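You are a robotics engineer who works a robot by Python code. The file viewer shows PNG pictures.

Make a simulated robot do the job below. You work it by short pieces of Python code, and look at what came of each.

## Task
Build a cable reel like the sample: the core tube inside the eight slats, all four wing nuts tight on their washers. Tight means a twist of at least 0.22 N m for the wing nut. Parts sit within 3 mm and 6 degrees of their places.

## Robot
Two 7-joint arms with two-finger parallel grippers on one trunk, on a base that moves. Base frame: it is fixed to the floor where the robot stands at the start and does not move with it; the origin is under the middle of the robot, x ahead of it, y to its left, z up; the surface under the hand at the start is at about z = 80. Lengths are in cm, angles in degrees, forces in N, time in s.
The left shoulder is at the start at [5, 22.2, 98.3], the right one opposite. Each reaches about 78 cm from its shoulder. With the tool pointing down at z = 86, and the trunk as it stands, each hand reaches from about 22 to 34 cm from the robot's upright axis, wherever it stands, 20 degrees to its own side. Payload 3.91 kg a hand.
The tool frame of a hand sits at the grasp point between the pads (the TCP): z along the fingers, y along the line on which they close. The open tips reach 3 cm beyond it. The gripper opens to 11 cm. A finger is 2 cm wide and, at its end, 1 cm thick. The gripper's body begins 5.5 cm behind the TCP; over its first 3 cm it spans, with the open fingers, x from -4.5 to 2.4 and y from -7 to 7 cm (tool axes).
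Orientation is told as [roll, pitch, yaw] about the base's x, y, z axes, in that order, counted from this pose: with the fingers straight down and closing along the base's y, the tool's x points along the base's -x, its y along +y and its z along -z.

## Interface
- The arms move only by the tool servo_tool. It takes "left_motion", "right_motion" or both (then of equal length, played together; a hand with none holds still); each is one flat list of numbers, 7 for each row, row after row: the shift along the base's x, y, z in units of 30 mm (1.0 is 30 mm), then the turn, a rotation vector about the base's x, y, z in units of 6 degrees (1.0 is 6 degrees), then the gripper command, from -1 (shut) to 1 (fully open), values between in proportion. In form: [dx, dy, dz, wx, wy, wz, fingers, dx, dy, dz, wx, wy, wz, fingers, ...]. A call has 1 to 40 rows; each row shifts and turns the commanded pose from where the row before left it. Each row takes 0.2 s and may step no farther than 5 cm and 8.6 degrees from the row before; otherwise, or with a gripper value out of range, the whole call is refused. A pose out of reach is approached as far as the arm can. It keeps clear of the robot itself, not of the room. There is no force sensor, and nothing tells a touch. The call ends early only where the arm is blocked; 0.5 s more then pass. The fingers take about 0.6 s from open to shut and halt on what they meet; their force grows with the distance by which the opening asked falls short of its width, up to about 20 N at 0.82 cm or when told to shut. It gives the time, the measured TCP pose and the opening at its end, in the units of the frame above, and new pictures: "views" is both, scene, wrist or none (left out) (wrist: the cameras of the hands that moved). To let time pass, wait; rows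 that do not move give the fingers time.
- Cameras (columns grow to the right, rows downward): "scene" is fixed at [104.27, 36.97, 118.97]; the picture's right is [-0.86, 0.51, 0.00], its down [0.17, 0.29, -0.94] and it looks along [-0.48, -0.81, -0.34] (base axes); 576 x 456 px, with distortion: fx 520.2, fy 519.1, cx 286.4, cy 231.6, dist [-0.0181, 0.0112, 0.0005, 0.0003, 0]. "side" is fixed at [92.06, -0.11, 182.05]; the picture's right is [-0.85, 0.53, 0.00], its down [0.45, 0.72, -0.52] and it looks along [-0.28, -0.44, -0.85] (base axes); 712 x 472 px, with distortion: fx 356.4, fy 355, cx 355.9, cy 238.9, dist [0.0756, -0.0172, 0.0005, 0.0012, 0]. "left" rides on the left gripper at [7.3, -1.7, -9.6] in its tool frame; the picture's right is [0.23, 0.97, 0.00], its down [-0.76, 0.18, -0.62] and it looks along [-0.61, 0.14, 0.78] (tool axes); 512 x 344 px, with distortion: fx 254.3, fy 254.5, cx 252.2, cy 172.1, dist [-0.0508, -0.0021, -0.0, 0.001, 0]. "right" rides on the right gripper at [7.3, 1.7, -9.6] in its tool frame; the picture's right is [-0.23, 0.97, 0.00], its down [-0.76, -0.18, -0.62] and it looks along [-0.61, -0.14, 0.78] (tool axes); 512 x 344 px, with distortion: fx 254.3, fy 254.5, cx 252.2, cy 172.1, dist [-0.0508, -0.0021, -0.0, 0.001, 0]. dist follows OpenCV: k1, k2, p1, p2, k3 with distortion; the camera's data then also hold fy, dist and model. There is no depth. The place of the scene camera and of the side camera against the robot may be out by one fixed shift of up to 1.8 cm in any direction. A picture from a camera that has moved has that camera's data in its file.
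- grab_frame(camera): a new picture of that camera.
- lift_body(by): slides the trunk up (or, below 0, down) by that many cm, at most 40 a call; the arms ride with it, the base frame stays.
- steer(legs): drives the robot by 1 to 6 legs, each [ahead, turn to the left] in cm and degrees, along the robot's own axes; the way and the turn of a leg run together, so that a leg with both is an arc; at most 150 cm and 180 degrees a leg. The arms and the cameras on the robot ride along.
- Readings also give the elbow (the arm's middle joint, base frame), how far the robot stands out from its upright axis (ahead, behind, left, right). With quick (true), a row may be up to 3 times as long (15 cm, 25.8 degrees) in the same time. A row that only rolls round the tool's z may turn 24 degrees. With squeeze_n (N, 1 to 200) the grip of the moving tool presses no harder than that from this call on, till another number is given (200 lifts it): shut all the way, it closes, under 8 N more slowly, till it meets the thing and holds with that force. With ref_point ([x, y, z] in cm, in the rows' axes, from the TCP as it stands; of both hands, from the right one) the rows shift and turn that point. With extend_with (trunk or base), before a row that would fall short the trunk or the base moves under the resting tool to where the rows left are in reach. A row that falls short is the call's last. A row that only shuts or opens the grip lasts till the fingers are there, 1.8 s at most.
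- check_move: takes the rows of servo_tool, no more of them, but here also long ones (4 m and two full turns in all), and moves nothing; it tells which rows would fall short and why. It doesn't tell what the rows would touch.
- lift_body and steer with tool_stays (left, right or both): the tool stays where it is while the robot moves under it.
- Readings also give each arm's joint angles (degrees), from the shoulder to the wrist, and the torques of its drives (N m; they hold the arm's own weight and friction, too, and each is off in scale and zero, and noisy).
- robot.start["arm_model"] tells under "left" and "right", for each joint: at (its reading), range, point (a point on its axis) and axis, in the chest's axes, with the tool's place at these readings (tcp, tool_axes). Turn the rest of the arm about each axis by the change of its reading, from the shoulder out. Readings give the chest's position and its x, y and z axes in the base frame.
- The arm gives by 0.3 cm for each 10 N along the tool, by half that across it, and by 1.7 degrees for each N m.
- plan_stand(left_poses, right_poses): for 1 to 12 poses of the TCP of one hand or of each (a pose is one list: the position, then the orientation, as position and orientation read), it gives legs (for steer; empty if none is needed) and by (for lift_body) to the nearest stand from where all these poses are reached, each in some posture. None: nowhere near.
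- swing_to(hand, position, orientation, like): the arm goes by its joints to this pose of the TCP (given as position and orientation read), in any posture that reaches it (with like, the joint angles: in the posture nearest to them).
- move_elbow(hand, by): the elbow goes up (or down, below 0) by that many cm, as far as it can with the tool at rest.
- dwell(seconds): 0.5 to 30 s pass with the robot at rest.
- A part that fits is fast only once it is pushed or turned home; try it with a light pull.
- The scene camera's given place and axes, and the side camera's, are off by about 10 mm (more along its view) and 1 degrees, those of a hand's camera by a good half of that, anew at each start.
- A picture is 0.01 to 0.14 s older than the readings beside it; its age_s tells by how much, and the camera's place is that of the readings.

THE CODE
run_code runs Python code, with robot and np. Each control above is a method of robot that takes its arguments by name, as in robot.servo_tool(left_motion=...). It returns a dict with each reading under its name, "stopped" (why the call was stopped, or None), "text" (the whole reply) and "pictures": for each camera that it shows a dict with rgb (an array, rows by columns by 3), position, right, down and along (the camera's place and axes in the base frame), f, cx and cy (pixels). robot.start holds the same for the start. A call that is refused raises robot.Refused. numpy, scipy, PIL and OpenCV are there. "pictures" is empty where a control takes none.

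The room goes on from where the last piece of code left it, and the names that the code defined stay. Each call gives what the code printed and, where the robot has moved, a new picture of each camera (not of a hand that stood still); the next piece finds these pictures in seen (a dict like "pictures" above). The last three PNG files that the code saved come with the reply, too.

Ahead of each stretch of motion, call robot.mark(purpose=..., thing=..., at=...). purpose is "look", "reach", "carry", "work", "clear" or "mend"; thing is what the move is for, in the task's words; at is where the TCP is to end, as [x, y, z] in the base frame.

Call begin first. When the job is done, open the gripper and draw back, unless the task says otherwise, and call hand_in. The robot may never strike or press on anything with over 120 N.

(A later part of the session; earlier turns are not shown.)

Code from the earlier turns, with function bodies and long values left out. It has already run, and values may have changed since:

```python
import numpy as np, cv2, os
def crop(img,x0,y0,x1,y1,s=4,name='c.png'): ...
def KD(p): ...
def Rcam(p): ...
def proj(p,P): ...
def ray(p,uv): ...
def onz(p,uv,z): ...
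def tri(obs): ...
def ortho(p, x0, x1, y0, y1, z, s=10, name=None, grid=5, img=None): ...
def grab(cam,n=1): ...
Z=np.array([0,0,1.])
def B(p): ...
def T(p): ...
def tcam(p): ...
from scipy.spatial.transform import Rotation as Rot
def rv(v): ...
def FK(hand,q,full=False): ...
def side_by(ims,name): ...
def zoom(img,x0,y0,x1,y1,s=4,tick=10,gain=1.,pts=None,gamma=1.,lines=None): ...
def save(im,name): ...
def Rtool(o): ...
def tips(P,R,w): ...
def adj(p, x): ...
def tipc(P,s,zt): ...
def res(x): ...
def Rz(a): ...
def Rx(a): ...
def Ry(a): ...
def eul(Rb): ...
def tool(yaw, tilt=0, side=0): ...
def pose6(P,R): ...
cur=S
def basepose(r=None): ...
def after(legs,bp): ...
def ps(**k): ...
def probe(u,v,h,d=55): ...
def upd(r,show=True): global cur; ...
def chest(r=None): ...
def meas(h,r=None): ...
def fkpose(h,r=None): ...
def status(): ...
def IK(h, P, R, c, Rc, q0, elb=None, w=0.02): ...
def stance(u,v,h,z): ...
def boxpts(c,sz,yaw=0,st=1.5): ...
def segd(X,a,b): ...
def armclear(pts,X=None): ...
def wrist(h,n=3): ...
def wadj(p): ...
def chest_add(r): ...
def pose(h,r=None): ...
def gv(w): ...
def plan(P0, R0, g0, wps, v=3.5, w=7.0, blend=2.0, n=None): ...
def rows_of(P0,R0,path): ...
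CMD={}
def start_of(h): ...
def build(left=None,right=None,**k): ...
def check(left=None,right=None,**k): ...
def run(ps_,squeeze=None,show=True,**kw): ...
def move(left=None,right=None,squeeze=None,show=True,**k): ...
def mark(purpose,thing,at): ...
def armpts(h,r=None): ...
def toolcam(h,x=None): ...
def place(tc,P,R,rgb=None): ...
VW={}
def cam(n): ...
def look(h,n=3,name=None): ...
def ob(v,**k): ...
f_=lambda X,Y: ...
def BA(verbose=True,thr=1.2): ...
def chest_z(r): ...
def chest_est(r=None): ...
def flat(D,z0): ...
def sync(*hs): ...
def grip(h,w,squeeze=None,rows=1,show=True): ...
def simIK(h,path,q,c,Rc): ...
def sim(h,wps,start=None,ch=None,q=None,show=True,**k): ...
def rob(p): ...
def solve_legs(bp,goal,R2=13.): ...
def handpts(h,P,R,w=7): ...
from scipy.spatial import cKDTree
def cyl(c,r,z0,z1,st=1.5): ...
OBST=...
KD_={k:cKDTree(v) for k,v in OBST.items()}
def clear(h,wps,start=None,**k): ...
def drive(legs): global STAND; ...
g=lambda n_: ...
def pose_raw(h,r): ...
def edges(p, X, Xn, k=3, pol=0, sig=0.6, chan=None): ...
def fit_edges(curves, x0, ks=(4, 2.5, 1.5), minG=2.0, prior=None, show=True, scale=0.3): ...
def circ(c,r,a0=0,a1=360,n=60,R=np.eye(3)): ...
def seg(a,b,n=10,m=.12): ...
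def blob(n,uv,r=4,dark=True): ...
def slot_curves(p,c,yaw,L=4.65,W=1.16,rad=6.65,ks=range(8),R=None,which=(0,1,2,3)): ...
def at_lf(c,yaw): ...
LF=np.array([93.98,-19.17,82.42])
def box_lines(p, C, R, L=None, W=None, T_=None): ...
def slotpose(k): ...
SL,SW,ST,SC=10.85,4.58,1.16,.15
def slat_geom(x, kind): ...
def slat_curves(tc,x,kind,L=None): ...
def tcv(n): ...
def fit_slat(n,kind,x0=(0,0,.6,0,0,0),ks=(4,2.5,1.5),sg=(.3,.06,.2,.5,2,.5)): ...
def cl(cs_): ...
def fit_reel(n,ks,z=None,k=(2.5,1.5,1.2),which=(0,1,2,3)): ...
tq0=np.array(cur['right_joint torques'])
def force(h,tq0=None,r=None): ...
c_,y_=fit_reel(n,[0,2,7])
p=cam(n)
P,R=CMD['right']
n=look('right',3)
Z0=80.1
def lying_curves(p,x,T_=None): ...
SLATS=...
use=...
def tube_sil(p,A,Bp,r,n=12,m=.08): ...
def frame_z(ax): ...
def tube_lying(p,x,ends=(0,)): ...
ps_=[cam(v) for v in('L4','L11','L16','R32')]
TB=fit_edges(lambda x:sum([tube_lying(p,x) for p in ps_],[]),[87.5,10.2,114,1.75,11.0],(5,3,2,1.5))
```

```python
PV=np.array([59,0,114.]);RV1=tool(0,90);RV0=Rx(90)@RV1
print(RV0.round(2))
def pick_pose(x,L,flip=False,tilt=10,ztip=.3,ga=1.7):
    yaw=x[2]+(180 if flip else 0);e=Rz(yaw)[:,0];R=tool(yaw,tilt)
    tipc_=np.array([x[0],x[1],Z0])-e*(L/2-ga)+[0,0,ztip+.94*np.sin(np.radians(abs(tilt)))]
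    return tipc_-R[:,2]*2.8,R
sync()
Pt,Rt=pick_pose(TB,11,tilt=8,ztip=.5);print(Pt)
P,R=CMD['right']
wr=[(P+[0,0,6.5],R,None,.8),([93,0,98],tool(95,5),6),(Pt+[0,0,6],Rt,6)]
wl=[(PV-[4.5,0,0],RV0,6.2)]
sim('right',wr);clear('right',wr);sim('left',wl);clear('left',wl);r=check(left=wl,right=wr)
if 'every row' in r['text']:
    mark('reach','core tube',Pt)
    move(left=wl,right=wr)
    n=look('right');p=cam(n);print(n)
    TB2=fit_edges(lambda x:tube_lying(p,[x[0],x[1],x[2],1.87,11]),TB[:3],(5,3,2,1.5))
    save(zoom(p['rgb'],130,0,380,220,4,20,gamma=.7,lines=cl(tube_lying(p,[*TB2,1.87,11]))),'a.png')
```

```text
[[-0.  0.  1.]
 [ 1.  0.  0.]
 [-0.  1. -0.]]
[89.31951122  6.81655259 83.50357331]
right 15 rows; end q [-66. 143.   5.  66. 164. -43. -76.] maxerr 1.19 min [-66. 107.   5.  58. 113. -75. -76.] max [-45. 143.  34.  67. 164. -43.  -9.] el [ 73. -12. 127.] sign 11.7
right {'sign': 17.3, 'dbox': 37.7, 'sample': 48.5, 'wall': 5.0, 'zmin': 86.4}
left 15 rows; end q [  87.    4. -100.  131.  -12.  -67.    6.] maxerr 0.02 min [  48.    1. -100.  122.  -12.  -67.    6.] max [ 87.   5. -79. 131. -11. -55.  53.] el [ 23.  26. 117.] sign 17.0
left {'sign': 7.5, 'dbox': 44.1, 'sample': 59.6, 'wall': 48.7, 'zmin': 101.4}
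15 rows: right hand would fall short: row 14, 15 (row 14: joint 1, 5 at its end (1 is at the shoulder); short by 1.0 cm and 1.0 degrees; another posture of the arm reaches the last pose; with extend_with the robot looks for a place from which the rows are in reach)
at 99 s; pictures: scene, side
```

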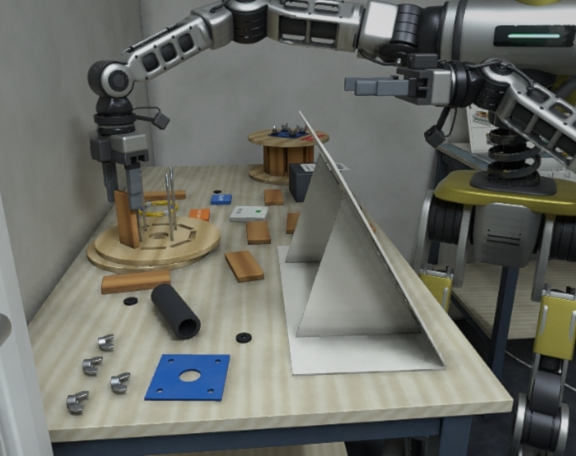

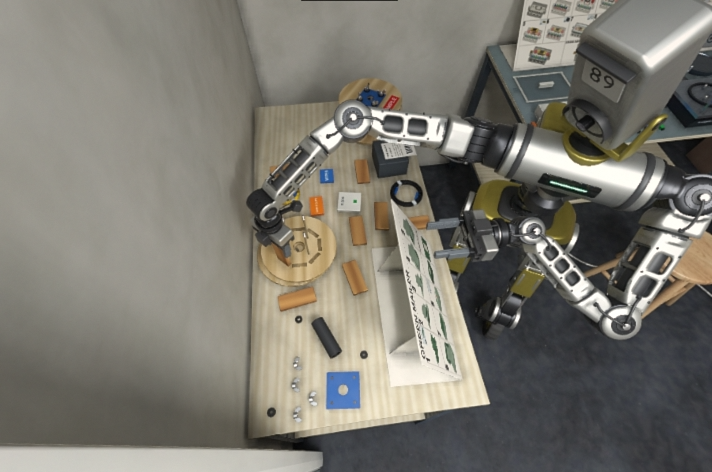

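```python
XC=1.8  # part's centre line, ahead of the left TCP
def transfer_pose(Pp,Rp,C,yaw,L):
    # right TCP pose that puts the picked part (centre C, long axis at yaw) across the left jaws
    Rd=Rz(90-yaw);Cn=PV+[XC,-6.6+L/2,0]
    return Cn+Rd@(Pp-C),Rd@Rp
PICK={'S3':(False,10),'S2':(False,10),'S4':(True,30),'S6':(False,10),'S5':(False,22),'S7':(False,10),'S1':(True,30),'tube':(False,8)}
def part(name):
    if name=='tube': return np.array(TB[:3]),11.,Z0+1.87,.5
    return np.array(SLATS[name]),SL,Z0+ST/2,.25
def target(k):
    if k=='c': return LF.copy()
    return slotpose(k)[0]
def leg_pick(name,start):
    x,L,zc,zt=part(name);flip,tilt=PICK[name];Pp,Rp=pick_pose(x,L,flip,tilt,zt);P,R=start
    wp=[([P[0],P[1],100.3],R,None,.8)]
    mid=VIA.get(name)
    wp+=[(np.array(m[0],float),tool(*m[1]),6.2) for m in mid] if mid else []
    wp+=[(Pp+[0,0,5],Rp,6.2)]
    return wp,(Pp,Rp)
def leg_up(name,Pp,Rp,x=None):
    x_,L,zc,zt=part(name);x=x_ if x is None else x;flip,tilt=PICK[name];yaw=x[2]+180*flip
    Pn,Rn=transfer_pose(Pp,Rp,np.array([x[0],x[1],zc]),yaw,L)
    wp=[(Pp+[0,0,4],Rp,None,.7)]+[(np.array(m[0],float),tool(*m[1]),None) for m in UP[name]]+[(Pn+[5.5,0,0],Rn,None)]
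    return wp,(Pn,Rn)
def leg_ins(k,psi,start,hz):
    P,R=start;c_=target(k);y0=np.degrees(np.arctan2(R[1,1],R[0,1]))-90;y0=(y0+90)%360-90
    Ri=tool(psi);f=lambda t:tool(y0+(psi-y0)*t)
    return [(P+[4.5,0,1.2],R,None,.7),([77,-6,122],f(.35),None),(np.r_[c_[:2]+[-2.5,1.5],111.5],f(.85),None),(c_+[0,0,hz+13.9],Ri,None),(c_+[0,0,hz+1.5],Ri,None,.85)]
VIA={'S3':[([84,-22,99],(70,5))],'S2':[([78,-30,99],(60,5))],'S4':[([80,-34,100],(-60,15))],'S6':[([82,-18,100],(80,5))],'S5':[([92,-38,100],(0,10))],'S1':[([76,-30,101],(150,10)),([64,-26,96],(180,25))],'S7':[([90,-8,100],(20,5))],'tube':[([90,-2,100],(95,5))]}
UP={'S3':[([75,-28,103],(90,10)),([72,-20,116],(90,10))],'S2':[([68,-33,103],(88,10)),([69,-24,116],(90,10))],'S4':[([72,-42,100],(-60,25)),([72,-26,116],(30,28))],'S6':[([80,-13,100],(98,10)),([76,-9,116],(92,10))],'S5':[([86,-46,98],(20,22)),([75,-22,116],(70,22))],
 'S1':[([62,-27,97],(175,30)),([68,-26,112],(130,30)),([68,-16,118],(100,30))],'S7':[([88,-3,98],(30,10)),([78,-4,116],(75,10))],'tube':[([88,5,98],(108,8)),([78,-1,116],(95,8))]}
def dry(seq,q=None,start=None):
    q=cur['right_joint angles'] if q is None else q;st=start or start_of('right')
    for name,k,psi,psiv in seq:
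        print('==',name,k)
        wp,(Pp,Rp)=leg_pick(name,st);clear('right',wp+[(Pp,Rp,None)],start=st);q,st=sim('right',wp+[(Pp,Rp,None)],start=st,q=q)
        wp,(Pn,Rn)=leg_up(name,Pp,Rp);clear('right',wp,start=st)
        wp+=[(Pn,Rn,None),(PV+[XC,0,7.25],tool(psiv),None)];q,st=sim('right',wp,start=st,q=q)
        wp=leg_ins(k,psi,st,11.5);wp+=[(target(k)+[0,0,11],None,None)];q,st=sim('right',wp,start=st,q=q)
    return q,st
SEQ=[('S3',7,-45,90),('S4',3,135,90),('S2',5,45,90),('tube','c',90,90),('S7',0,-90,0),('S6',2,0,0),('S5',6,180,180),('S1',4,90,0)]
dry(SEQ);
```

```text
== S3 7
right {'sign': 9.4, 'dbox': 8.6, 'sample': 22.7, 'wall': 5.0, 'zmin': 80.1}
right 16 rows; end q [-44.  23.  54. 117.  57. -93. -60.] maxerr 0.02 min [ -57.   23.   20.   58.   57. -113.  -60.] max [-16. 108.  62. 121. 118. -68.  -6.] el [ 49. -45.  99.] sign 10.3
right {'sign': 5.6, 'dbox': 8.6, 'sample': 22.8, 'wall': 28.4, 'zmin': 80.8}
right 21 rows; end q [ -63.  122.  103.  117.  122. -114.   37.] maxerr 1.02 min [ -66.   24.   55.  117.   57. -115.  -59.] max [-45. 122. 108. 132. 122. -94.  37.] el [ 75. -22. 128.] sign 10.5
right 28 rows; end q [ 17.  90. -32.  60.  97. -77.  74.] maxerr 0.02 min [ -63.   90.  -32.   60.   80. -115.   28.] max [ 32. 121. 103. 116. 121. -77.  75.] el [ 73. -36. 119.] sign 13.1
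== S4 3
right {'sign': 8.8, 'dbox': 0.4, 'sample': 17.1, 'wall': 4.9, 'zmin': 80.1}
right 18 rows; end q [  51.  118. -121.  120.   54.  -54.  172.] maxerr 0.01 min [  14.   90. -121.   60.   54.  -82.   74.] max [ 51. 139. -30. 128. 113. -37. 172.] el [ 65. -45. 126.] sign 12.1
right {'sign': 6.7, 'dbox': 0.8, 'sample': 16.2, 'wall': 32.4, 'zmin': 80.8}
right 36 rows; end q [ 118.   58.  -77.  117.  122. -114.   37.] maxerr 6.01 min [  16.   58. -120.  117.   55. -115.   15.] max [122. 145. -60. 142. 122. -33. 171.] el [ 75. -22. 128.] sign 12.3
right 19 rows; end q [ 137.   95. -146.   90.   86.  -81.  -78.] maxerr 0.02 min [ 117.   59. -146.   90.   85. -115.  -78.] max [153.  97. -77. 116. 121. -81.  36.] el [ 72. -37. 117.] sign 13.1
== S2 5
right {'sign': 10.6, 'dbox': 1.0, 'sample': 16.9, 'wall': 12.8, 'zmin': 80.1}
right 22 rows; end q [  75.  141. -133.  130.   68.  -34.  -33.] maxerr 0.02 min [  67.   95. -145.   90.   68. -114.  -78.] max [ 142.  146. -103.  135.   86.  -34.  -22.] el [ 53. -51. 124.] sign 11.7
right {'sign': 6.9, 'dbox': 1.2, 'sample': 17.0, 'wall': 34.5, 'zmin': 80.8}
right 22 rows; end q [ 117.   58.  -77.  117.  122. -114.   37.] maxerr 4.46 min [  15.   58. -131.  117.   69. -115. -105.] max [117. 147. -53. 138. 164. -14.  39.] el [ 75. -22. 128.] sign 11.3
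right 20 rows; end q [ 119.  110. -121.   92.   81.  -87.    0.] maxerr 6.1 min [ 117.   59. -147.   81.   81. -115.   -2.] max [170. 110. -77. 116. 121. -87.  36.] el [ 68. -43. 114.] sign 13.1
== tube c
right {'sign': 16.3, 'dbox': 25.8, 'sample': 36.4, 'wall': 12.9, 'zmin': 80.4}
right 18 rows; end q [  83.   50. -119.   52.  117.  -57.  -61.] maxerr 0.01 min [  83.   50. -122.   52.   81.  -98.  -61.] max [ 121.  110. -111.   94.  117.  -57.    0.] el [ 75. -16. 116.] sign 4.8
right {'sign': 6.1, 'dbox': 43.5, 'sample': 54.5, 'wall': 13.0, 'zmin': 81.0}
right 21 rows; end q [ 144.   58. -108.  117.  127. -102.   29.] maxerr 0.01 min [  84.   51. -122.   53.  103. -102.  -60.] max [ 145.   81. -108.  133.  127.  -57.   30.] el [ 73. -25. 133.] sign 5.1
right 20 rows; end q [ 140.   96. -147.   78.   87.  -82.  -46.] maxerr 0.55 min [ 140.   58. -147.   78.   78. -115.  -47.] max [ 170.  100. -108.  116.  127.  -82.   27.] el [ 72. -38. 117.] sign 12.8
== S7 0
right {'sign': 11.2, 'dbox': 33.0, 'sample': 41.7, 'wall': 9.3, 'zmin': 80.1}
right 20 rows; end q [ 102.   62. -146.   76.   99.  -43.   62.] maxerr 0.01 min [ 102.   62. -147.   76.   84.  -95.  -46.] max [ 144.   97. -137.   89.   99.  -43.   62.] el [ 76. -22. 121.] sign 9.3
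right {'sign': 6.8, 'dbox': 41.3, 'sample': 54.6, 'wall': 14.9, 'zmin': 80.8}
right 32 rows; end q [ 164.   50. -134.  117.  135.  -91.  109.] maxerr 0.02 min [ 103.   50. -147.   77.   91. -102.   12.] max [ 164.   83. -125.  135.  135.  -44.  109.] el [ 69. -28. 138.] sign 9.6
right 23 rows; end q [ 115.   76. -147.   50.  116.  -70.  117.] maxerr 0.02 min [ 115.   51. -147.   50.   95. -111.  103.] max [ 170.   80. -135.  116.  134.  -70.  119.] el [ 75. -30. 121.] sign 12.0
== S6 2
right {'sign': 7.5, 'dbox': 25.5, 'sample': 38.9, 'wall': 2.8, 'zmin': 80.1}
right 35 rows; end q [ 113.   95. -147.  108.   82.  -50.  -29.] maxerr 0.02 min [ 113.   76. -147.   51.   75. -105.  -31.] max [ 147.  117. -123.  115.  115.  -50.  119.] el [ 72. -38. 117.] sign 5.8
right {'sign': 6.5, 'dbox': 25.6, 'sample': 40.3, 'wall': 23.1, 'zmin': 80.8}
right 30 rows; end q [ 142.   58. -107.  117.  127. -103.  119.] maxerr 0.02 min [ 114.   58. -145.  108.   82. -109.  -30.] max [142. 108. -98. 135. 127. -52. 119.] el [ 73. -25. 133.] sign 5.8
right 20 rows; end q [ 123.   81. -143.   74.  101.  -72.   49.] maxerr 0.01 min [ 123.   58. -143.   74.   95. -114.   49.] max [ 154.   83. -107.  116.  126.  -72.  118.] el [ 75. -32. 121.] sign 12.8
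== S5 6
right {'sign': 15.9, 'dbox': 13.5, 'sample': 12.2, 'wall': 11.2, 'zmin': 80.1}
right 19 rows; end q [ 140.  137. -103.   55.   57.  -68.  -25.] maxerr 0.01 min [ 124.   81. -143.   55.   56. -105.  -25.] max [143. 137. -98.  89. 100. -68.  50.] el [ 59. -44. 103.] sign 12.9
right {'sign': 6.7, 'dbox': 13.5, 'sample': 12.2, 'wall': 14.5, 'zmin': 80.8}
right 37 rows; end q [ 118.   58.  -78.  117.  122. -114.  -53.] maxerr 0.02 min [ 118.   58. -102.   56.   57. -114.  -53.] max [140. 147. -74. 140. 123. -69.  25.] el [ 75. -22. 128.] sign 13.2
right 22 rows; end q [ 139.  108. -134.   77.   76.  -91. -145.] maxerr 4.37 min [ 118.   59. -147.   70.   74. -115. -146.] max [170. 108. -78. 116. 121. -91. -55.] el [ 69. -41. 112.] sign 13.2
== S1 4
right {'sign': 1.9, 'dbox': 14.9, 'sample': 30.4, 'wall': 5.1, 'zmin': 80.1}
right 19 rows; end q [ 122.  139. -146.  125.   77.  -95. -121.] maxerr 0.01 min [ 117.  107. -146.   78.   73. -115. -145.] max [ 139.  139.  -99.  134.   94.  -92. -106.] el [ 55. -48. 106.] sign 3.0
right {'sign': 2.2, 'dbox': 14.8, 'sample': 30.2, 'wall': 30.7, 'zmin': 80.8}
right 36 rows; end q [ 116.   58.  -75.  117.  121. -115.  128.] maxerr 0.49 min [  93.   58. -145.  117.   78. -115. -121.] max [121. 142. -46. 144. 129. -85. 128.] el [ 75. -21. 127.] sign 3.3
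right 22 rows; end q [ 133.  108. -133.   97.   77.  -90.  -36.] maxerr 3.77 min [ 117.   59. -146.   91.   77. -115.  -36.] max [170. 109. -77. 116. 121. -90. 126.] el [ 69. -41. 113.] sign 13.0
at 99 s; pictures: none, as the robot has not moved
```

```python
c,Rc=chest_est()
def level_q(h,P,R,up=.05,q0=None):
    s=-1 if h=='right' else 1
    sh=c+Rc@[5,22.2*s,0];wr_=P-R[:,2]*19;a=(wr_-sh)/np.linalg.norm(wr_-sh)
    side=np.cross(Z,a)*s;side/=np.linalg.norm(side);upv=np.cross(a,side)*s
    best=None
    for ang in np.arange(-30,90,6.):
        e=side*np.cos(np.radians(ang))+upv*np.sin(np.radians(ang));d=np.linalg.norm(wr_-sh)
        el=sh+a*d/2+e*np.sqrt(max(29.4**2-d*d/4,1));sc_=abs(el[2]-sh[2]-up*30)
        if best is None or sc_<best[0]: best=(sc_,e)
    return IK(h,P,R,c,Rc,np.array(q0 if q0 is not None else [90,100,-110,90,85,-80,0.]),best[1])
def jline(h,q0,q1,n=15):
    o=[]
    for t in np.linspace(0,1,n):
        P,R,pt,_=FK(h,np.array(q0)*(1-t)+np.array(q1)*t,True);o.append((c+Rc@P,Rc@R,pt@Rc.T+c))
    return o
sync('right');P,R=CMD['right']
wpA=[([P[0],P[1],101],R,None,.8),([92,-18,103],tool(55,3),6.2)]
qA,stA=sim('right',wpA)
Pb,Rb=np.array([77,-28,98.]),tool(85,8)
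qB,e,pt=level_q('right',Pb,Rb,q0=[90,110,-120,110,85,-70,-20.]);print(qB.round(),e,pt[3].round())
for P_,R_,pt in jline('right',qA,qB,8): print(P_.round(1),R_[:,2].round(2),pt[3].round(),armclear(pt))
BETA=35;PV=np.array([61,9,114.]);RB=Rx(BETA)
RV1=RB@tool(0,90);RV0=Rx(90)@RV1
def transfer_pose(Pp,Rp,C,yaw,L):
    Rd=RB@Rz(90-yaw);Cn=PV+RB@[XC,-6.6+L/2,0]
    return Cn+Rd@(Pp-C),Rd@Rp
def regrip_pose(psiv): return PV+RB@[XC,0,7.25],RB@tool(psiv)
from scipy.spatial.transform import Slerp
def slerp(Ra,Rb_,t): return Slerp([0,1],Rot.from_matrix([Ra,Rb_]))(t).as_matrix()
def leg_ins(k,psi,start,hz):
    P,R=start;c_=target(k);y0=np.degrees(np.arctan2((RB.T@R)[1,1],(RB.T@R)[0,1]))-90;y0=(y0+90)%360-90
    f=lambda t,b:Rx(BETA*b)@tool(y0+(psi-y0)*t)
    return [(P+[4.5,0,.5],R,None,.7),([79,-2,119],f(.3,.7),None),(np.r_[c_[:2]+[-2.5,2],110.5],f(.85,.12),None),(c_+[0,0,hz+13.9],f(1,0),None),(c_+[0,0,hz+1.5],None,None,.85)]
UP={'S3':[([77,-26,100],(90,14)),([77,-8,115],(90,35))],'S2':[([69,-31,99],(88,12)),([76,-12,115],(90,32))],'S4':[([74,-42,98],(-55,25)),([79,-22,110],(30,25)),([76,-4,117],(80,50))],'S6':[([81,-11,99],(98,14)),([79,-2,114],(92,33))],'S5':[([86,-46,96],(20,22)),([80,-12,114],(70,40))],
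 'S1':[([64,-27,94],(172,28)),([76,-26,106],(130,28)),([76,-6,117],(98,52))],'S7':[([89,-3,97],(30,10)),([80,1,114],(75,32))],'tube':[([88,5,97],(108,12)),([80,3,114],(95,33))]}
def dry(seq,q=None,start=None,first=None,cl_=True):
    q=cur['right_joint angles'] if q is None else q;st=start or start_of('right')
    for i,(name,k,psi,psiv) in enumerate(seq):
        print('==',name,k)
        wp,(Pp,Rp)=leg_pick(name,st)
        if i==0 and first: wp=wp[-1:]
        if cl_: clear('right',wp+[(Pp,Rp,None)],start=st)
        q,st=sim('right',wp+[(Pp,Rp,None)],start=st,q=q)
        wp,(Pn,Rn)=leg_up(name,Pp,Rp)
        wp+=[(Pn,Rn,None),(*regrip_pose(psiv),None)]
        if cl_: clear('right',wp,start=st)
        q,st=sim('right',wp,start=st,q=q)
        wp=leg_ins(k,psi,st,11.5);wp+=[(target(k)+[0,0,11],None,None)];q,st=sim('right',wp,start=st,q=q)
    return q,st
dry(SEQ,qB,(Pb,Rb),True);
```

```text
right 7 rows; end q [ -13.   74.   37.   87.   73. -108.   -8.] maxerr 0.01 min [ -57.   74.   19.   58.   73. -108.  -10.] max [-12. 108.  37.  87. 118. -68.  -5.] el [ 71. -37. 112.] sign 12.1
[ 86. 134. -94. 123.  94. -76. -37.] 5.959372917936424e-14 [ 56. -51. 121.]
[ 92. -18. 103.] [ 0.03  0.04 -1.  ] [ 71. -37. 112.] 12.1
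[ 91.4 -12.9 106.6] [ 0.16  0.02 -0.99] [ 73. -36. 116.] 12.5
[ 90.6 -11.5 109.3] [ 0.26 -0.02 -0.97] [ 73. -36. 120.] 14.0
[ 89.8 -13.3 110.6] [ 0.32 -0.07 -0.94] [ 72. -38. 124.] 15.9
[ 88.8 -17.5 110.3] [ 0.33 -0.1  -0.94] [ 69. -41. 126.] 17.5
[ 86.7 -22.8 108. ] [ 0.27 -0.11 -0.96] [ 65. -45. 127.] 16.9
[ 82.8 -27.  103.7] [ 0.16 -0.03 -0.99] [ 61. -48. 125.] 14.7
[ 77. -28.  98.] [ 0.01  0.14 -0.99] [ 56. -51. 121.] 11.9
== S3 7
right {'sign': 10.5, 'dbox': 8.6, 'sample': 22.7, 'wall': 26.4, 'zmin': 80.1}
right 7 rows; end q [  91.  129. -127.  117.   79.  -51.  -42.] maxerr 0.02 min [  86.  129. -127.  117.   79.  -75.  -43.] max [ 91. 135. -95. 123.  93. -51. -38.] el [ 58. -50. 118.] sign 10.7
right {'sign': 4.1, 'dbox': 8.6, 'sample': 22.8, 'wall': 26.3, 'zmin': 80.8}
right 22 rows; end q [102.  74. -63. 130. 100. -86.  30.] maxerr 0.02 min [  87.   74. -126.  118.   79.  -86.  -44.] max [102. 135. -63. 141. 111. -52.  30.] el [ 76. -28. 122.] sign 10.6
right 29 rows; end q [ 75.  90. -90.  60.  98. -77.  74.] maxerr 0.02 min [  75.   74.  -90.   60.   82. -107.   22.] max [101.  95. -63. 129. 103. -77.  75.] el [ 73. -36. 119.] sign 11.9
== S4 3
right {'sign': 8.8, 'dbox': 0.4, 'sample': 17.1, 'wall': 4.9, 'zmin': 80.1}
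right 18 rows; end q [  83.  133. -133.  120.   49.  -73.  155.] maxerr 0.02 min [  76.   90. -133.   60.   49.  -89.   74.] max [ 83. 139. -83. 128.  97. -73. 155.] el [ 56. -51. 120.] sign 12.1
right {'sign': 1.2, 'dbox': 0.8, 'sample': 16.3, 'wall': 26.9, 'zmin': 80.8}
right 38 rows; end q [119.  75. -83. 130. 103. -81.  29.] maxerr 2.84 min [  33.   75. -132.  121.   49.  -97.    2.] max [119. 147. -79. 143. 103. -36. 154.] el [ 75. -30. 124.] sign 6.6
right 19 rows; end q [  96.   93. -108.   90.   90.  -78.  -78.] maxerr 0.01 min [  96.   76. -108.   90.   89. -106.  -78.] max [119.  94. -83. 129. 106. -78.  28.] el [ 72. -37. 119.] sign 13.2
== S2 5
right {'sign': 10.6, 'dbox': 1.0, 'sample': 16.9, 'wall': 12.8, 'zmin': 80.1}
right 22 rows; end q [  76.  142. -133.  130.   68.  -36.  -34.] maxerr 0.02 min [  69.   93. -133.   90.   68.  -92.  -78.] max [103. 147. -97. 135.  90. -36. -17.] el [ 52. -52. 123.] sign 11.7
right {'sign': 2.9, 'dbox': 1.2, 'sample': 17.0, 'wall': 27.9, 'zmin': 80.8}
right 24 rows; end q [120.  75. -84. 130. 103. -81.  29.] maxerr 1.76 min [  16.   75. -132.  124.   69.  -98. -102.] max [120. 146. -82. 141. 164. -19.  29.] el [ 75. -30. 124.] sign 10.7
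right 21 rows; end q [ 106.  108. -113.   92.   85.  -82.    1.] maxerr 0.02 min [ 106.   76. -113.   92.   85. -112.    1.] max [120. 108. -84. 129. 105. -81.  28.] el [ 68. -43. 116.] sign 13.3
== tube c
right {'sign': 16.3, 'dbox': 25.8, 'sample': 36.4, 'wall': 12.9, 'zmin': 80.4}
right 18 rows; end q [  79.   52. -109.   52.  110.  -59.  -60.] maxerr 0.01 min [  79.   52. -112.   52.   85.  -95.  -60.] max [ 108.  108. -103.   94.  110.  -59.    1.] el [ 75. -17. 115.] sign 4.1
right {'sign': 3.1, 'dbox': 41.4, 'sample': 54.6, 'wall': 13.0, 'zmin': 81.0}
right 20 rows; end q [126.  75. -90. 130. 104. -79.  29.] maxerr 0.0 min [  80.   52. -110.   53.   89.  -79.  -59.] max [126.  92. -90. 140. 110. -60.  29.] el [ 75. -30. 125.] sign 4.4
right 20 rows; end q [ 104.   93. -116.   77.   92.  -78.  -46.] maxerr 0.02 min [ 104.   76. -116.   77.   86. -108.  -46.] max [126.  95. -90. 129. 106. -78.  27.] el [ 72. -37. 118.] sign 13.6
== S7 0
right {'sign': 11.2, 'dbox': 33.0, 'sample': 41.7, 'wall': 9.3, 'zmin': 80.1}
right 20 rows; end q [  87.   68. -121.   76.   87.  -52.   63.] maxerr 0.01 min [  87.   68. -121.   76.   86.  -91.  -46.] max [ 110.   95. -108.   89.   91.  -52.   63.] el [ 76. -25. 117.] sign 8.2
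right {'sign': 3.8, 'dbox': 40.9, 'sample': 53.9, 'wall': 14.9, 'zmin': 80.8}
right 32 rows; end q [130.  75. -95. 130. 104. -78. 118.] maxerr 0.02 min [  88.   68. -120.   77.   84.  -78.   11.] max [130.  94. -95. 144. 104. -53. 118.] el [ 75. -30. 125.] sign 8.5
right 23 rows; end q [  96.   79. -116.   50.  104.  -75.  119.] maxerr 0.02 min [  96.   76. -116.   50.   88. -104.  109.] max [130.  89. -95. 129. 106. -75. 120.] el [ 75. -31. 119.] sign 11.4
== S6 2
right {'sign': 7.5, 'dbox': 25.5, 'sample': 38.9, 'wall': 2.8, 'zmin': 80.1}
right 35 rows; end q [ 103.   94. -137.  108.   83.  -49.  -29.] maxerr 0.02 min [  98.   80. -137.   51.   83.  -93.  -29.] max [ 112.  111. -105.  115.  103.  -49.  120.] el [ 72. -38. 118.] sign 5.9
right {'sign': 3.8, 'dbox': 25.6, 'sample': 40.3, 'wall': 22.0, 'zmin': 80.8}
right 30 rows; end q [133.  75. -98. 130. 105. -77. 118.] maxerr 0.02 min [ 104.   75. -136.  108.   83.  -83.  -31.] max [133. 105. -98. 144. 105. -51. 118.] el [ 74. -31. 126.] sign 5.9
right 19 rows; end q [ 106.   83. -122.   74.   96.  -75.   50.] maxerr 0.01 min [ 106.   76. -122.   74.   91. -103.   50.] max [133.  86. -98. 129. 107. -75. 117.] el [ 74. -33. 120.] sign 12.3
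== S5 6
right {'sign': 15.9, 'dbox': 13.5, 'sample': 12.2, 'wall': 11.2, 'zmin': 80.1}
right 19 rows; end q [ 131.  135. -111.   55.   70.  -61.  -21.] maxerr 0.01 min [ 107.   83. -121.   55.   68.  -96.  -21.] max [131. 135. -99.  89.  96. -61.  50.] el [ 58. -46. 106.] sign 12.4
right {'sign': 2.2, 'dbox': 12.8, 'sample': 12.2, 'wall': 14.5, 'zmin': 80.8}
right 39 rows; end q [105.  74. -67. 130. 101. -85. -60.] maxerr 2.67 min [  95.   74. -110.   56.   70.  -85.  -60.] max [130. 147. -67. 143. 101. -45.  10.] el [ 75. -29. 122.] sign 8.5
right 22 rows; end q [  85.  101. -100.   77.   94.  -76. -144.] maxerr 0.02 min [  85.   75. -100.   77.   87. -108. -144.] max [104. 102. -67. 129. 104. -76. -62.] el [ 70. -41. 119.] sign 12.2
== S1 4
right {'sign': 1.9, 'dbox': 14.9, 'sample': 30.4, 'wall': 5.1, 'zmin': 80.1}
right 19 rows; end q [  92.  115. -138.  125.   91.  -65. -118.] maxerr 0.01 min [  85.  101. -138.   78.   91.  -93. -144.] max [  92.  134.  -89.  134.  103.  -65. -107.] el [ 64. -46. 117.] sign 3.0
right {'sign': 1.5, 'dbox': 14.3, 'sample': 29.6, 'wall': 24.0, 'zmin': 80.8}
right 37 rows; end q [  73.   63.  -29.  130.   94. -100.  122.] maxerr 3.7 min [  56.   63. -136.  111.   85. -100. -118.] max [ 92. 134. -25. 143. 130. -25. 122.] el [ 76. -24. 117.] sign 3.5
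right 23 rows; end q [ 45. 103. -68.  97.  97. -68. -35.] maxerr 0.02 min [  45.   64.  -68.   97.   94. -103.  -36.] max [ 73. 108. -25. 129. 108. -68. 121.] el [ 70. -40. 123.] sign 7.4
at 99 s; pictures: none, as the robot has not moved
```

```python
for o in [dict(R1=(106.6,87.4),L2=(336.5,166.5),sd=(378,164)),dict(R1=(43.4,80.4),sd=(372.5,140.5),sc=(288.7,163.5)),dict(R1=(95.4,22.2),sd=(408.3,161)),dict(R1=(123,74.6),sd=(377.3,177),L2=(329,148)),dict(R1=(88.3,71.5),sd=(385,158.5),L2=(321.5,168))]:
    X,e=tri([(cam(v),uv) for v,uv in o.items()]);print(X.round(1),[a.tolist() for a in e])
save(zoom(VW['R30']['rgb'],0,20,160,180,6,20),'a.png')
```

```text
[ 64.  -46.4  86.9] [[-0.6, 0.4], [-0.2, 0.9], [0.4, 0.8]]
[ 64.5 -57.7  87.4] [[-0.6, 0.3], [-0.0, 0.3], [0.2, 0.0]]
[ 53.2 -46.8  86.9] [[-0.2, 0.1], [0.1, 0.1]]
[ 63.9 -46.2  80.1] [[-0.8, 0.4], [0.5, 0.8], [-0.1, 0.8]]
[ 61.3 -48.5  87.5] [[1.8, 0.5], [0.2, -0.2], [-0.8, 0.8]]
at 99 s; pictures: a.png
```

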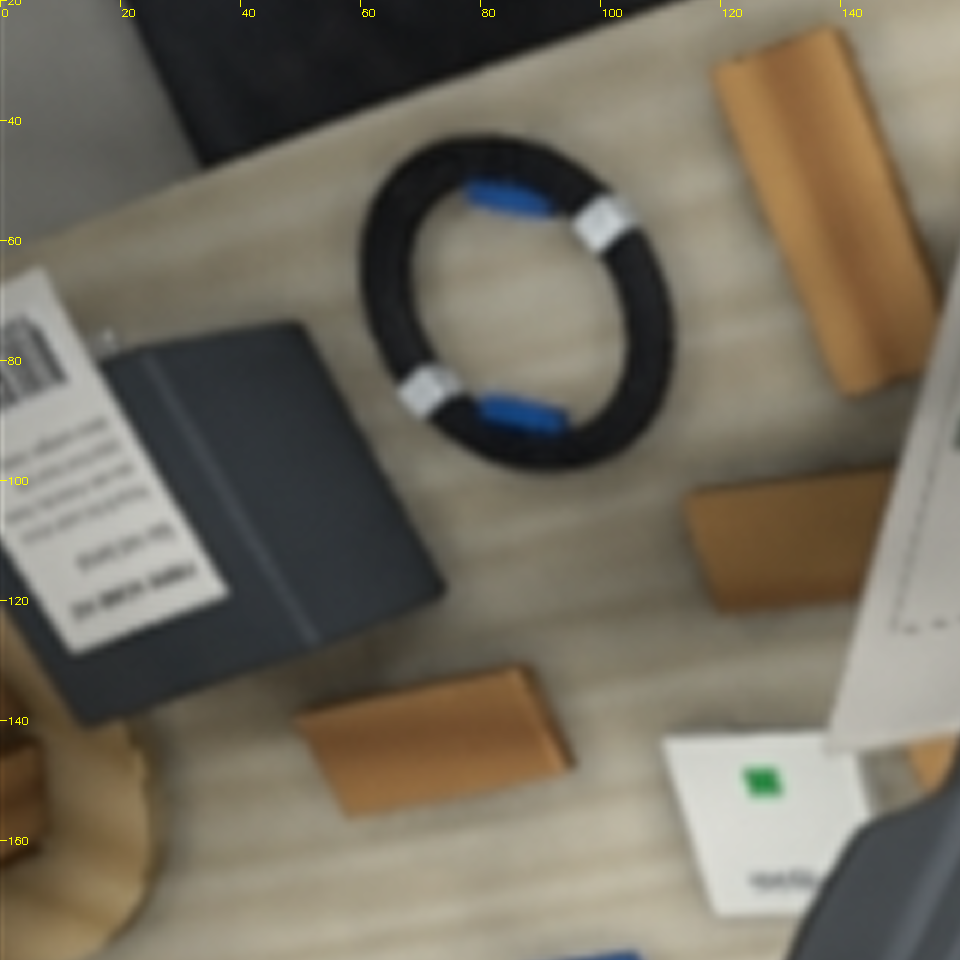

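```python
OBST['dbox']=np.vstack([boxpts([58.75,-52,83.7],[11.2,11.5,7.2],st=1),boxpts([55.5,-52.5,87.4],[12,8,.2],st=1)]);KD_['dbox']=cKDTree(OBST['dbox'])
PICK.update(S2=(False,5),S4=(True,8),S1=(True,28),S5=(False,20))
PV=np.array([61,9,117.])
def vise0(name): return Rx(45-PICK[name][1])@Rx(90)@tool(0,90)
def transfer_pose(Pp,Rp,C,yaw,L,name):
    Rb_=Rx(45-PICK[name][1]);Rd=Rb_@Rz(90-yaw);Cn=PV+Rb_@[XC,-6.6+L/2,0]
    return Cn+Rd@(Pp-C),Rd@Rp
def leg_up(name,Pp,Rp,x=None):
    x_,L,zc,zt=part(name);x=x_ if x is None else x;flip,tilt=PICK[name];yaw=x[2]+180*flip
    Pn,Rn=transfer_pose(Pp,Rp,np.array([x[0],x[1],zc]),yaw,L,name)
    wp=[(Pp+[0,0,4],Rp,None,.7)]+[(np.array(m[0],float),tool(*m[1]),None) for m in UP[name]]+[(Pn+[6,0,0],Rn,None)]
    return wp,(Pn,Rn)
UP={'S3':[([80,-24,99],(90,10)),([82,-3,115],(90,25))],'S2':[([73,-30,97],(86,5)),([83,-8,113],(90,18))],'S4':[([77,-42,96],(-55,8)),([86,-22,107],(20,8)),([82,-1,116],(75,25))],'S6':[([83,-10,99],(98,10)),([82,1,115],(92,25))],'S5':[([89,-45,96],(20,15)),([86,-8,113],(70,20))],
 'S1':[([66,-27,94],(172,25)),([82,-24,104],(135,12)),([82,-2,116],(98,25))],'S7':[([89,-3,98],(30,10)),([82,2,115],(75,25))],'tube':[([88,5,98],(108,10)),([82,3,115],(95,25))]}
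VIA['S4']=[([82,-34,100],(-60,8))];VIA['S1']=[([78,-31,100],(160,8)),([66,-27,96],(180,22))]
VIA['S6']=[([86,-16,101],(20,5))]
def leg_ins(k,psi,start,hz):
    P,R=start;c_=target(k);y0=np.degrees(np.arctan2((RB.T@R)[1,1],(RB.T@R)[0,1]))-90;y0=(y0+90)%360-90
    f=lambda t,b:Rx(BETA*b)@tool(y0+(psi-y0)*t)
    return [(P+[4.5,0,0],R,None,.7),([81,-2,119],f(.3,.65),None),(np.r_[c_[:2]+[-2.5,2],110.5],f(.85,.12),None),(c_+[0,0,hz+13.9],f(1,0),None),(c_+[0,0,hz+1.5],None,None,.85)]
SEQ=[('S3',7,-45,90),('S4',3,135,90),('S2',5,45,90),('tube','c',90,90),('S7',0,-90,0),('S5',2,0,0),('S6',6,180,180),('S1',4,90,0)]
dry(SEQ,qB,(Pb,Rb),True);
ql,st=sim('left',[(PV,vise0('S3'),6.2)]);clear('left',[(PV,vise0('S3'),6.2),(PV,RV1,0)])
ql,st=sim('left',[(PV,RV1,0)],start=st,q=ql);ql,st=sim('left',[(PV,vise0('S2'),0)],start=st,q=ql)
```

```text
== S3 7
right {'sign': 10.5, 'dbox': 9.5, 'sample': 22.7, 'wall': 26.4, 'zmin': 80.1}
right 7 rows; end q [  91.  129. -127.  117.   79.  -51.  -42.] maxerr 0.02 min [  86.  129. -127.  117.   79.  -75.  -43.] max [ 91. 135. -95. 123.  93. -51. -38.] el [ 58. -50. 118.] sign 10.7
right {'sign': 6.5, 'dbox': 9.6, 'sample': 22.8, 'wall': 21.6, 'zmin': 80.8}
right 24 rows; end q [108.  71. -65. 126. 104. -89.  30.] maxerr 0.01 min [  88.   71. -126.  106.   79.  -89.  -43.] max [108. 132. -65. 139. 104. -52.  30.] el [ 76. -27. 124.] sign 10.4
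right 29 rows; end q [ 79.  90. -94.  60.  98. -77.  74.] maxerr 0.02 min [  79.   71.  -94.   60.   82. -107.   22.] max [108.  94. -65. 125. 104. -77.  75.] el [ 73. -36. 119.] sign 12.3
== S4 3
right {'sign': 12.0, 'dbox': 0.7, 'sample': 13.6, 'wall': 4.9, 'zmin': 80.1}
right 18 rows; end q [  75.  142. -128.  114.   71.  -47.  130.] maxerr 0.02 min [  68.   90. -128.   60.   71.  -89.   74.] max [ 86. 146. -87. 120.  97. -47. 130.] el [ 52. -51. 124.] sign 13.4
right {'sign': 6.6, 'dbox': 0.7, 'sample': 13.6, 'wall': 19.8, 'zmin': 80.8}
right 36 rows; end q [  84.   63.  -36.  126.   98. -102.   32.] maxerr 0.01 min [  60.   63. -127.  107.   72. -102.    7.] max [ 84. 145. -33. 139. 100. -47. 130.] el [ 76. -23. 119.] sign 8.6
right 19 rows; end q [ 47.  93. -62.  90.  92. -75. -78.] maxerr 0.01 min [  47.   64.  -62.   90.   92. -106.  -78.] max [ 83.  95. -34. 125. 100. -75.  31.] el [ 73. -37. 120.] sign 8.7
== S2 5
right {'sign': 10.6, 'dbox': 3.8, 'sample': 18.3, 'wall': 12.8, 'zmin': 80.1}
right 22 rows; end q [  63.  131. -129.  131.   58.  -31.  -14.] maxerr 0.02 min [  48.   93. -129.   90.   58.  -85.  -78.] max [ 63. 140. -57. 136. 105. -31. -14.] el [ 58. -49. 126.] sign 11.1
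right {'sign': 5.7, 'dbox': 4.4, 'sample': 18.4, 'wall': 21.3, 'zmin': 80.8}
right 25 rows; end q [  77.   57.  -26.  126.   95. -108.   33.] maxerr 0.02 min [  34.   57. -127.  107.   59. -108.  -40.] max [ 77. 140. -11. 139. 117. -31.  33.] el [ 76. -20. 117.] sign 6.5
right 21 rows; end q [ 43. 107. -71.  92. 102. -64.  -0.] maxerr 0.01 min [  43.   58.  -71.   92.   94. -109.   -3.] max [ 77. 115. -21. 125. 110. -64.  32.] el [ 69. -41. 125.] sign 6.7
== tube c
right {'sign': 16.3, 'dbox': 27.4, 'sample': 36.4, 'wall': 12.9, 'zmin': 80.4}
right 18 rows; end q [ 52.  49. -51.  52.  73. -77. -59.] maxerr 0.01 min [ 44.  49. -70.  52.  73. -95. -59.] max [ 55. 110. -44.  94. 104. -65.  -0.] el [ 73. -18. 107.] sign -1.2
right {'sign': 5.7, 'dbox': 44.8, 'sample': 55.5, 'wall': 13.0, 'zmin': 81.0}
right 20 rows; end q [  80.   60.  -31.  126.   96. -105.   33.] maxerr 0.01 min [  52.   49.  -51.   53.   73. -105.  -59.] max [ 80.  92. -26. 139.  99. -62.  33.] el [ 76. -22. 118.] sign -0.9
right 21 rows; end q [ 41.  94. -58.  77.  96. -74. -46.] maxerr 0.01 min [  41.   61.  -58.   77.   92. -107.  -46.] max [ 80.  96. -27. 125.  98. -74.  31.] el [ 73. -37. 120.] sign 7.7
== S7 0
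right {'sign': 11.2, 'dbox': 34.3, 'sample': 41.7, 'wall': 9.3, 'zmin': 80.1}
right 20 rows; end q [ 40.  67. -54.  76.  67. -70.  58.] maxerr 0.02 min [ 40.  67. -57.  76.  67. -89. -46.] max [ 49.  96. -46.  89.  96. -70.  58.] el [ 74. -28. 110.] sign 5.9
right {'sign': 6.6, 'dbox': 43.3, 'sample': 55.2, 'wall': 14.9, 'zmin': 80.8}
right 32 rows; end q [  84.   62.  -35.  126.   98. -102.  123.] maxerr 0.01 min [  41.   62.  -54.   77.   67. -102.    9.] max [ 84.  93. -30. 141.  99. -63. 123.] el [ 76. -23. 119.] sign 6.1
right 23 rows; end q [ 48.  78. -48.  50.  84. -85. 119.] maxerr 0.01 min [  48.   63.  -48.   50.   70. -110.  109.] max [ 83.  86. -33. 125.  99. -85. 121.] el [ 75. -31. 115.] sign 8.6
== S5 2
right {'sign': 20.3, 'dbox': 14.6, 'sample': 12.5, 'wall': 2.8, 'zmin': 80.1}
right 25 rows; end q [  98.  120. -135.   53.  121.  -39.  -24.] maxerr 0.01 min [  44.   78. -135.   51.   80.  -94.  -24.] max [ 98. 125. -46.  87. 121. -39. 120.] el [ 62. -47. 116.] sign 10.1
right {'sign': 6.9, 'dbox': 14.9, 'sample': 12.5, 'wall': 14.3, 'zmin': 80.8}
right 40 rows; end q [  81.   61.  -32.  126.   97. -104.  123.] maxerr 0.02 min [  47.   61. -133.   54.   93. -104.  -24.] max [ 96. 133. -22. 141. 121. -40. 123.] el [ 76. -22. 118.] sign 7.8
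right 19 rows; end q [ 42.  82. -48.  74.  86. -83.  50.] maxerr 0.01 min [  42.   61.  -48.   74.   81. -110.   50.] max [ 80.  84. -29. 125.  98. -83. 121.] el [ 74. -33. 116.] sign 7.9
== S6 6
right {'sign': 7.3, 'dbox': 26.4, 'sample': 40.3, 'wall': 11.2, 'zmin': 80.1}
right 21 rows; end q [ 35.  93. -72. 108.  85. -45. -28.] maxerr 0.02 min [ 35.  82. -72.  75.  85. -91. -28.] max [ 47. 107. -45. 113.  96. -45.  50.] el [ 73. -37. 119.] sign 6.0
right {'sign': 6.4, 'dbox': 26.5, 'sample': 40.3, 'wall': 20.0, 'zmin': 80.8}
right 32 rows; end q [  82.   61.  -33.  126.   97. -103.  -57.] maxerr 0.01 min [  36.   61.  -72.  101.   86. -103.  -57.] max [ 82. 100. -30. 141. 102. -46.  23.] el [ 76. -22. 119.] sign 6.0
right 22 rows; end q [  50.  101.  -74.   77.  103.  -69. -145.] maxerr 0.01 min [  50.   62.  -74.   77.   97. -106. -145.] max [ 81. 107. -30. 125. 104. -69. -59.] el [ 71. -40. 122.] sign 8.2
== S1 4
right {'sign': 2.0, 'dbox': 15.8, 'sample': 29.9, 'wall': 5.1, 'zmin': 80.1}
right 18 rows; end q [  50.  106. -108.  127.   97.  -46. -117.] maxerr 0.02 min [  50.  102. -108.   78.   97.  -79. -145.] max [  56.  133.  -67.  133.  113.  -46. -117.] el [ 69. -42. 123.] sign 2.9
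right {'sign': 2.4, 'dbox': 15.8, 'sample': 30.0, 'wall': 18.9, 'zmin': 80.8}
right 38 rows; end q [  9. 130.  18. 126. 132. -52. 100.] maxerr 0.02 min [   9.   84. -107.  101.   98.  -97. -124.] max [ 56. 130.  18. 140. 132. -47. 100.] el [ 65. -35. 139.] sign 3.1
right 23 rows; end q [ 36. 104. -61.  97.  99. -65. -35.] maxerr 0.01 min [  7. 103. -61.  97.  99. -92. -37.] max [ 41. 129.  18. 125. 132. -52.  99.] el [ 71. -39. 124.] sign 14.8
left 20 rows; end q [ 105.    8. -107.  114.  -12.  -46.   -7.] maxerr 0.0 min [  49.    1. -107.  114.  -12.  -55.   -7.] max [105.   8. -79. 122.  -8. -46.  53.] el [ 20.  26. 126.] sign 16.8
left {'sign': 6.0, 'dbox': 45.6, 'sample': 59.7, 'wall': 45.6, 'zmin': 101.5}
left 15 rows; end q [ 73.  10. -80. 114.   2. -43.  36.] maxerr 0.02 min [  73.    8. -107.  114.  -12.  -46.   -6.] max [105.  11. -80. 114.   2. -43.  36.] el [ 19.  26. 111.] sign 16.8
left 16 rows; end q [ 107.    7. -109.  114.  -13.  -46.   -9.] maxerr 0.02 min [  74.    7. -109.  114.  -13.  -46.   -9.] max [107.  11. -80. 114.   2. -43.  35.] el [ 21.  25. 127.] sign 16.8
at 99 s; pictures: none, as the robot has not moved
```

```python
import inspect
status()
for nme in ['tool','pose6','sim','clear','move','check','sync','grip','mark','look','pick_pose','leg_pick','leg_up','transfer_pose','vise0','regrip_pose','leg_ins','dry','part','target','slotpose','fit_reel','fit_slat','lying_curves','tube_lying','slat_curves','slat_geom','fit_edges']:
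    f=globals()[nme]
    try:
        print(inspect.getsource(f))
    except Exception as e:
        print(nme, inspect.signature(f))
print(PICK); print(VIA); print(UP); print(SEQ); print(wpA,qB,Pb,Rb)
```

```text
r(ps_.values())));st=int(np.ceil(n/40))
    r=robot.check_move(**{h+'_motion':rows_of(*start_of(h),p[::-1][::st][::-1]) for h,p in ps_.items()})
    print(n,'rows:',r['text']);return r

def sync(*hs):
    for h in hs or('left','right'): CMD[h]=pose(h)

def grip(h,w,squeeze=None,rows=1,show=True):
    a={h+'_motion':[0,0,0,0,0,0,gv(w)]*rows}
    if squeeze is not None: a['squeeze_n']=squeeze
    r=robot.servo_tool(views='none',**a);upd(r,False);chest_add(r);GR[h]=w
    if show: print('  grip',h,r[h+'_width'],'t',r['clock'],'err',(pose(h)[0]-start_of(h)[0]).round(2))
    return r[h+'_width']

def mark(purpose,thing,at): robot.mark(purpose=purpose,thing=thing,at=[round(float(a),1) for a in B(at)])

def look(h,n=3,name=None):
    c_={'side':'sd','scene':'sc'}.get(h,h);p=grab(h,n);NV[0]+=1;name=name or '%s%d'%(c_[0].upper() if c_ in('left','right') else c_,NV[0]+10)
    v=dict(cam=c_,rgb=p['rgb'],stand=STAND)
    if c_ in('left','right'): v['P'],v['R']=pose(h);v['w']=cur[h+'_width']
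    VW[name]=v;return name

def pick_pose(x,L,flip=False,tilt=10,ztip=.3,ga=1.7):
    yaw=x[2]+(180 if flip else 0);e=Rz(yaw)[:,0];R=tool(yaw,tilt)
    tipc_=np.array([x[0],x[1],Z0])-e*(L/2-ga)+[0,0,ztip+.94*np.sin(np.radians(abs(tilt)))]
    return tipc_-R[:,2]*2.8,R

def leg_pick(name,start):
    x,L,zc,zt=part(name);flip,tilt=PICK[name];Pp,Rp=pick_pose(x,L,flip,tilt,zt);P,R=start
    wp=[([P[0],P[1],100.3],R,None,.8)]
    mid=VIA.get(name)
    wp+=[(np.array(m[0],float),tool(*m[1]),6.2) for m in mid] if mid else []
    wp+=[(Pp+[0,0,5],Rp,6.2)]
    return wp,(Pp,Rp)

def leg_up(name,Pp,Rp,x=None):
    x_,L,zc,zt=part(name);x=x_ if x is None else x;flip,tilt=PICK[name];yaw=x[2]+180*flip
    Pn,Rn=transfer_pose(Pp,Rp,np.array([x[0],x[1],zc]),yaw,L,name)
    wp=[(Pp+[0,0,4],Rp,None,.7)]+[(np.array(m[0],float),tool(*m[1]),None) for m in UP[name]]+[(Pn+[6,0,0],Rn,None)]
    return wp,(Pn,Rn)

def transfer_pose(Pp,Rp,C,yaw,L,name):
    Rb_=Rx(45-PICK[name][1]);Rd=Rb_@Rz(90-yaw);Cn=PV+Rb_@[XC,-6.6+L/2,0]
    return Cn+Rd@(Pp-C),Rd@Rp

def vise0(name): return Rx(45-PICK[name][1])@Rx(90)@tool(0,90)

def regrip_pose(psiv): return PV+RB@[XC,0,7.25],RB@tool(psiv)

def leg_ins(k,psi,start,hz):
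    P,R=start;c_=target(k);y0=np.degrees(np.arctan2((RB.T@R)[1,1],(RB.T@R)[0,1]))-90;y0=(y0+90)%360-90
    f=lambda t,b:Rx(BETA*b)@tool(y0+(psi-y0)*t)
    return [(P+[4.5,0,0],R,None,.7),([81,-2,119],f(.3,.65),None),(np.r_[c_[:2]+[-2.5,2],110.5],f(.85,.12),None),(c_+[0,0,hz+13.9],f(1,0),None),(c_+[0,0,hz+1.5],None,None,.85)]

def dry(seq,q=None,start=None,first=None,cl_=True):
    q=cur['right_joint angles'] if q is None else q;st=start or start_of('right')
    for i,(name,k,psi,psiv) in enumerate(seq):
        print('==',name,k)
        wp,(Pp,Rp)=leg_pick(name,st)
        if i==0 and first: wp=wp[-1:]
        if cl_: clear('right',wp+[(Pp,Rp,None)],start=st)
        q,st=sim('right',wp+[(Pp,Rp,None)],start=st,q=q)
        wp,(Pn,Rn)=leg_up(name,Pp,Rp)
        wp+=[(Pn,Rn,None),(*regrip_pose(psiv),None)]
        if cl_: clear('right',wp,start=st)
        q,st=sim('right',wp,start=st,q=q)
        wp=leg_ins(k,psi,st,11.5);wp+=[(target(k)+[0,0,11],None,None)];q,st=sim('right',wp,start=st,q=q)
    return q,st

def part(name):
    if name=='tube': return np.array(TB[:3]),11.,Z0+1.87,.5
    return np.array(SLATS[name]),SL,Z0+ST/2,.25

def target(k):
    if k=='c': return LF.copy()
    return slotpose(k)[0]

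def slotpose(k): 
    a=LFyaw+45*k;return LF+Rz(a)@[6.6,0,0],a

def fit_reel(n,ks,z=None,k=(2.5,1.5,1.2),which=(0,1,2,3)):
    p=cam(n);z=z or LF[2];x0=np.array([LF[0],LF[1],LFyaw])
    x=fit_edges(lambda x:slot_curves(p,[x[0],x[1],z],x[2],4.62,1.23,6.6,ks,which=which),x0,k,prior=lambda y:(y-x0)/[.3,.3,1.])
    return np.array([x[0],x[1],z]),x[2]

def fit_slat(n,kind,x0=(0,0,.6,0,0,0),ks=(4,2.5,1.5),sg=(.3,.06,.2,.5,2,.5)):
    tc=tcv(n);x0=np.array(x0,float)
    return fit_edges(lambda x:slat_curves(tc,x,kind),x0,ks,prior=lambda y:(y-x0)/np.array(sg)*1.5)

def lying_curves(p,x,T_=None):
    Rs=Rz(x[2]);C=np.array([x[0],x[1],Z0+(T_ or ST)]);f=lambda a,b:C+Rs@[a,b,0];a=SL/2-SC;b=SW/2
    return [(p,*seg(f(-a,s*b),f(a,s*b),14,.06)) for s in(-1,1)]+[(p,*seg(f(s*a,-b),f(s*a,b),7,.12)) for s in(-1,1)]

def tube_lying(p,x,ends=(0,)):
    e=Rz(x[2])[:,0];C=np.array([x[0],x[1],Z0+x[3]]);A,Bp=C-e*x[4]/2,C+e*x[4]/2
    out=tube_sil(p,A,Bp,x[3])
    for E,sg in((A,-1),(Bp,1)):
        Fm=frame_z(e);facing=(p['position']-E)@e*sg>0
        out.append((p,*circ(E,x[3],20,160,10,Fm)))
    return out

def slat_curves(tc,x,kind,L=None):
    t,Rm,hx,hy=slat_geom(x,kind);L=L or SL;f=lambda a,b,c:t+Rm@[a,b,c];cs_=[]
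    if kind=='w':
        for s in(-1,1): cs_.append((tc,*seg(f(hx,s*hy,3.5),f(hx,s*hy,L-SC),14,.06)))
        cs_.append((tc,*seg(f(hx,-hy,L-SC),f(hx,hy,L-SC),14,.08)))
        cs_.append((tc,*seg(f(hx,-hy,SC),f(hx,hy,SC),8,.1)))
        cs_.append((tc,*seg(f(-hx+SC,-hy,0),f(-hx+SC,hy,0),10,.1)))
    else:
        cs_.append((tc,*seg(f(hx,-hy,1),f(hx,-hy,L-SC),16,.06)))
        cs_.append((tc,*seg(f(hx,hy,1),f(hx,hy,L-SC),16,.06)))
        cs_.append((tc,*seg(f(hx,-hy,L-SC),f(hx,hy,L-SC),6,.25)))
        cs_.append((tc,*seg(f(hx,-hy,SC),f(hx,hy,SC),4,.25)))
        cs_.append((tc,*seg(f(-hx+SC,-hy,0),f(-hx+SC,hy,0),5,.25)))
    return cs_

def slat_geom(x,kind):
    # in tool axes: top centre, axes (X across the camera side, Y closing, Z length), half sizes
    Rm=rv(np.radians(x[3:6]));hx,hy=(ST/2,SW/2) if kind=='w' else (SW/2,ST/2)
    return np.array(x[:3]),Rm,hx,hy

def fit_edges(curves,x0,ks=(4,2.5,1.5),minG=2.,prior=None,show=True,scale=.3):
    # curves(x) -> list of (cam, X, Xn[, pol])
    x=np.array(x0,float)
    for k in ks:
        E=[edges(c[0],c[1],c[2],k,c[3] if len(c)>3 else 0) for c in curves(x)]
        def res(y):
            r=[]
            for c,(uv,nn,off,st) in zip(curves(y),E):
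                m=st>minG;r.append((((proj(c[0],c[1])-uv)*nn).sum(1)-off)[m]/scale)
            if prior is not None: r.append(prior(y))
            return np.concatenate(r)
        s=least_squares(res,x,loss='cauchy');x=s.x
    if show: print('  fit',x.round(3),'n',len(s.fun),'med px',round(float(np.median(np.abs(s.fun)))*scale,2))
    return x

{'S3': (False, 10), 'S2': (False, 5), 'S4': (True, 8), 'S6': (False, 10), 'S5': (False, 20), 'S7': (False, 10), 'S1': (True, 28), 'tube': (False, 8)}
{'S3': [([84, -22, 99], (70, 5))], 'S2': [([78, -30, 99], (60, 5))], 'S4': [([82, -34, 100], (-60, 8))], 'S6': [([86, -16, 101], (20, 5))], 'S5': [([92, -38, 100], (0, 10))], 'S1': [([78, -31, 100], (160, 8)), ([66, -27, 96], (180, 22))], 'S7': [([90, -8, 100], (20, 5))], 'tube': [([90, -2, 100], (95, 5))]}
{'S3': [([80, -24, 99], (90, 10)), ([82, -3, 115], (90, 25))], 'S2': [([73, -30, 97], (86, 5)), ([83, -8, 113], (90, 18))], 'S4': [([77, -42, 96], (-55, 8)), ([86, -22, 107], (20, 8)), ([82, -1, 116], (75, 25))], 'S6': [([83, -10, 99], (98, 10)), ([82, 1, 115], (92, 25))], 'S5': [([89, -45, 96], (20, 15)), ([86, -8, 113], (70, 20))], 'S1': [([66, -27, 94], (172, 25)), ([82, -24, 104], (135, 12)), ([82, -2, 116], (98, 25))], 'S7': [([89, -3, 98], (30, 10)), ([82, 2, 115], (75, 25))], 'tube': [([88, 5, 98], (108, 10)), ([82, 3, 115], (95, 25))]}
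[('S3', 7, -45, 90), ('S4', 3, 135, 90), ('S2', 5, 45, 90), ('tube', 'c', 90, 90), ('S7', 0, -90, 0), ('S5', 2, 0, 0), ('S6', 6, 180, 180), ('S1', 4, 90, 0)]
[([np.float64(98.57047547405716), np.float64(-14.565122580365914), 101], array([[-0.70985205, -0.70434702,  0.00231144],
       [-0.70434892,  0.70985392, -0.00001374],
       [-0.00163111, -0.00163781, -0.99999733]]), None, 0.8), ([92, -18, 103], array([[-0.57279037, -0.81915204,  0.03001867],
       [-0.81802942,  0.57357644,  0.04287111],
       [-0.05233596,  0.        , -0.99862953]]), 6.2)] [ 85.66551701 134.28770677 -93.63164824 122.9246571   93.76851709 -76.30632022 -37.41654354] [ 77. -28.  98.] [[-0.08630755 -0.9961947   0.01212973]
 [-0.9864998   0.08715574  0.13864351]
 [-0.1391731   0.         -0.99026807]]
at 99 s; pictures: none, as the robot has not moved
```

```python
status()
```

```text
t 98.6 base [ 24.25 -15.61  60.05] chest z 119.13 [-43.4, 4.8] out [42.9, 29.3, 29.3, 69.3]
  l [ 57.91  -0.13 112.09] z [ 1.    -0.003 -0.004] y [0.003 1.    0.004] w 6.49 q [47.7, 0.6, -78.6, 122.3, -11.0, -54.5, 53.7] el [20.5 18.3 99.3] fk- [-0.    0.06 -0.05]
  r [ 98.65 -14.52  93.42] z [ 0.002 -0.    -1.   ] y [-0.704  0.71  -0.002] w 5.8 q [-58.5, 108.5, 24.2, 57.9, 119.0, -66.4, -10.3] el [ 75.5 -28.3 122.9] fk- [-0.11 -0.02 -0.09]
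at 99 s; pictures: none, as the robot has not moved
```

```python
a=look('side',1);b=look('scene',1);print(a,b)
from PIL import Image
Image.fromarray(VW[a]['rgb']).resize((1424,944),Image.LANCZOS).save('a.png')
Image.fromarray(VW[b]['rgb']).resize((1152,912),Image.LANCZOS).save('b.png')
```

```text
sd38 sc39
at 99 s; pictures: a.png, b.png
```

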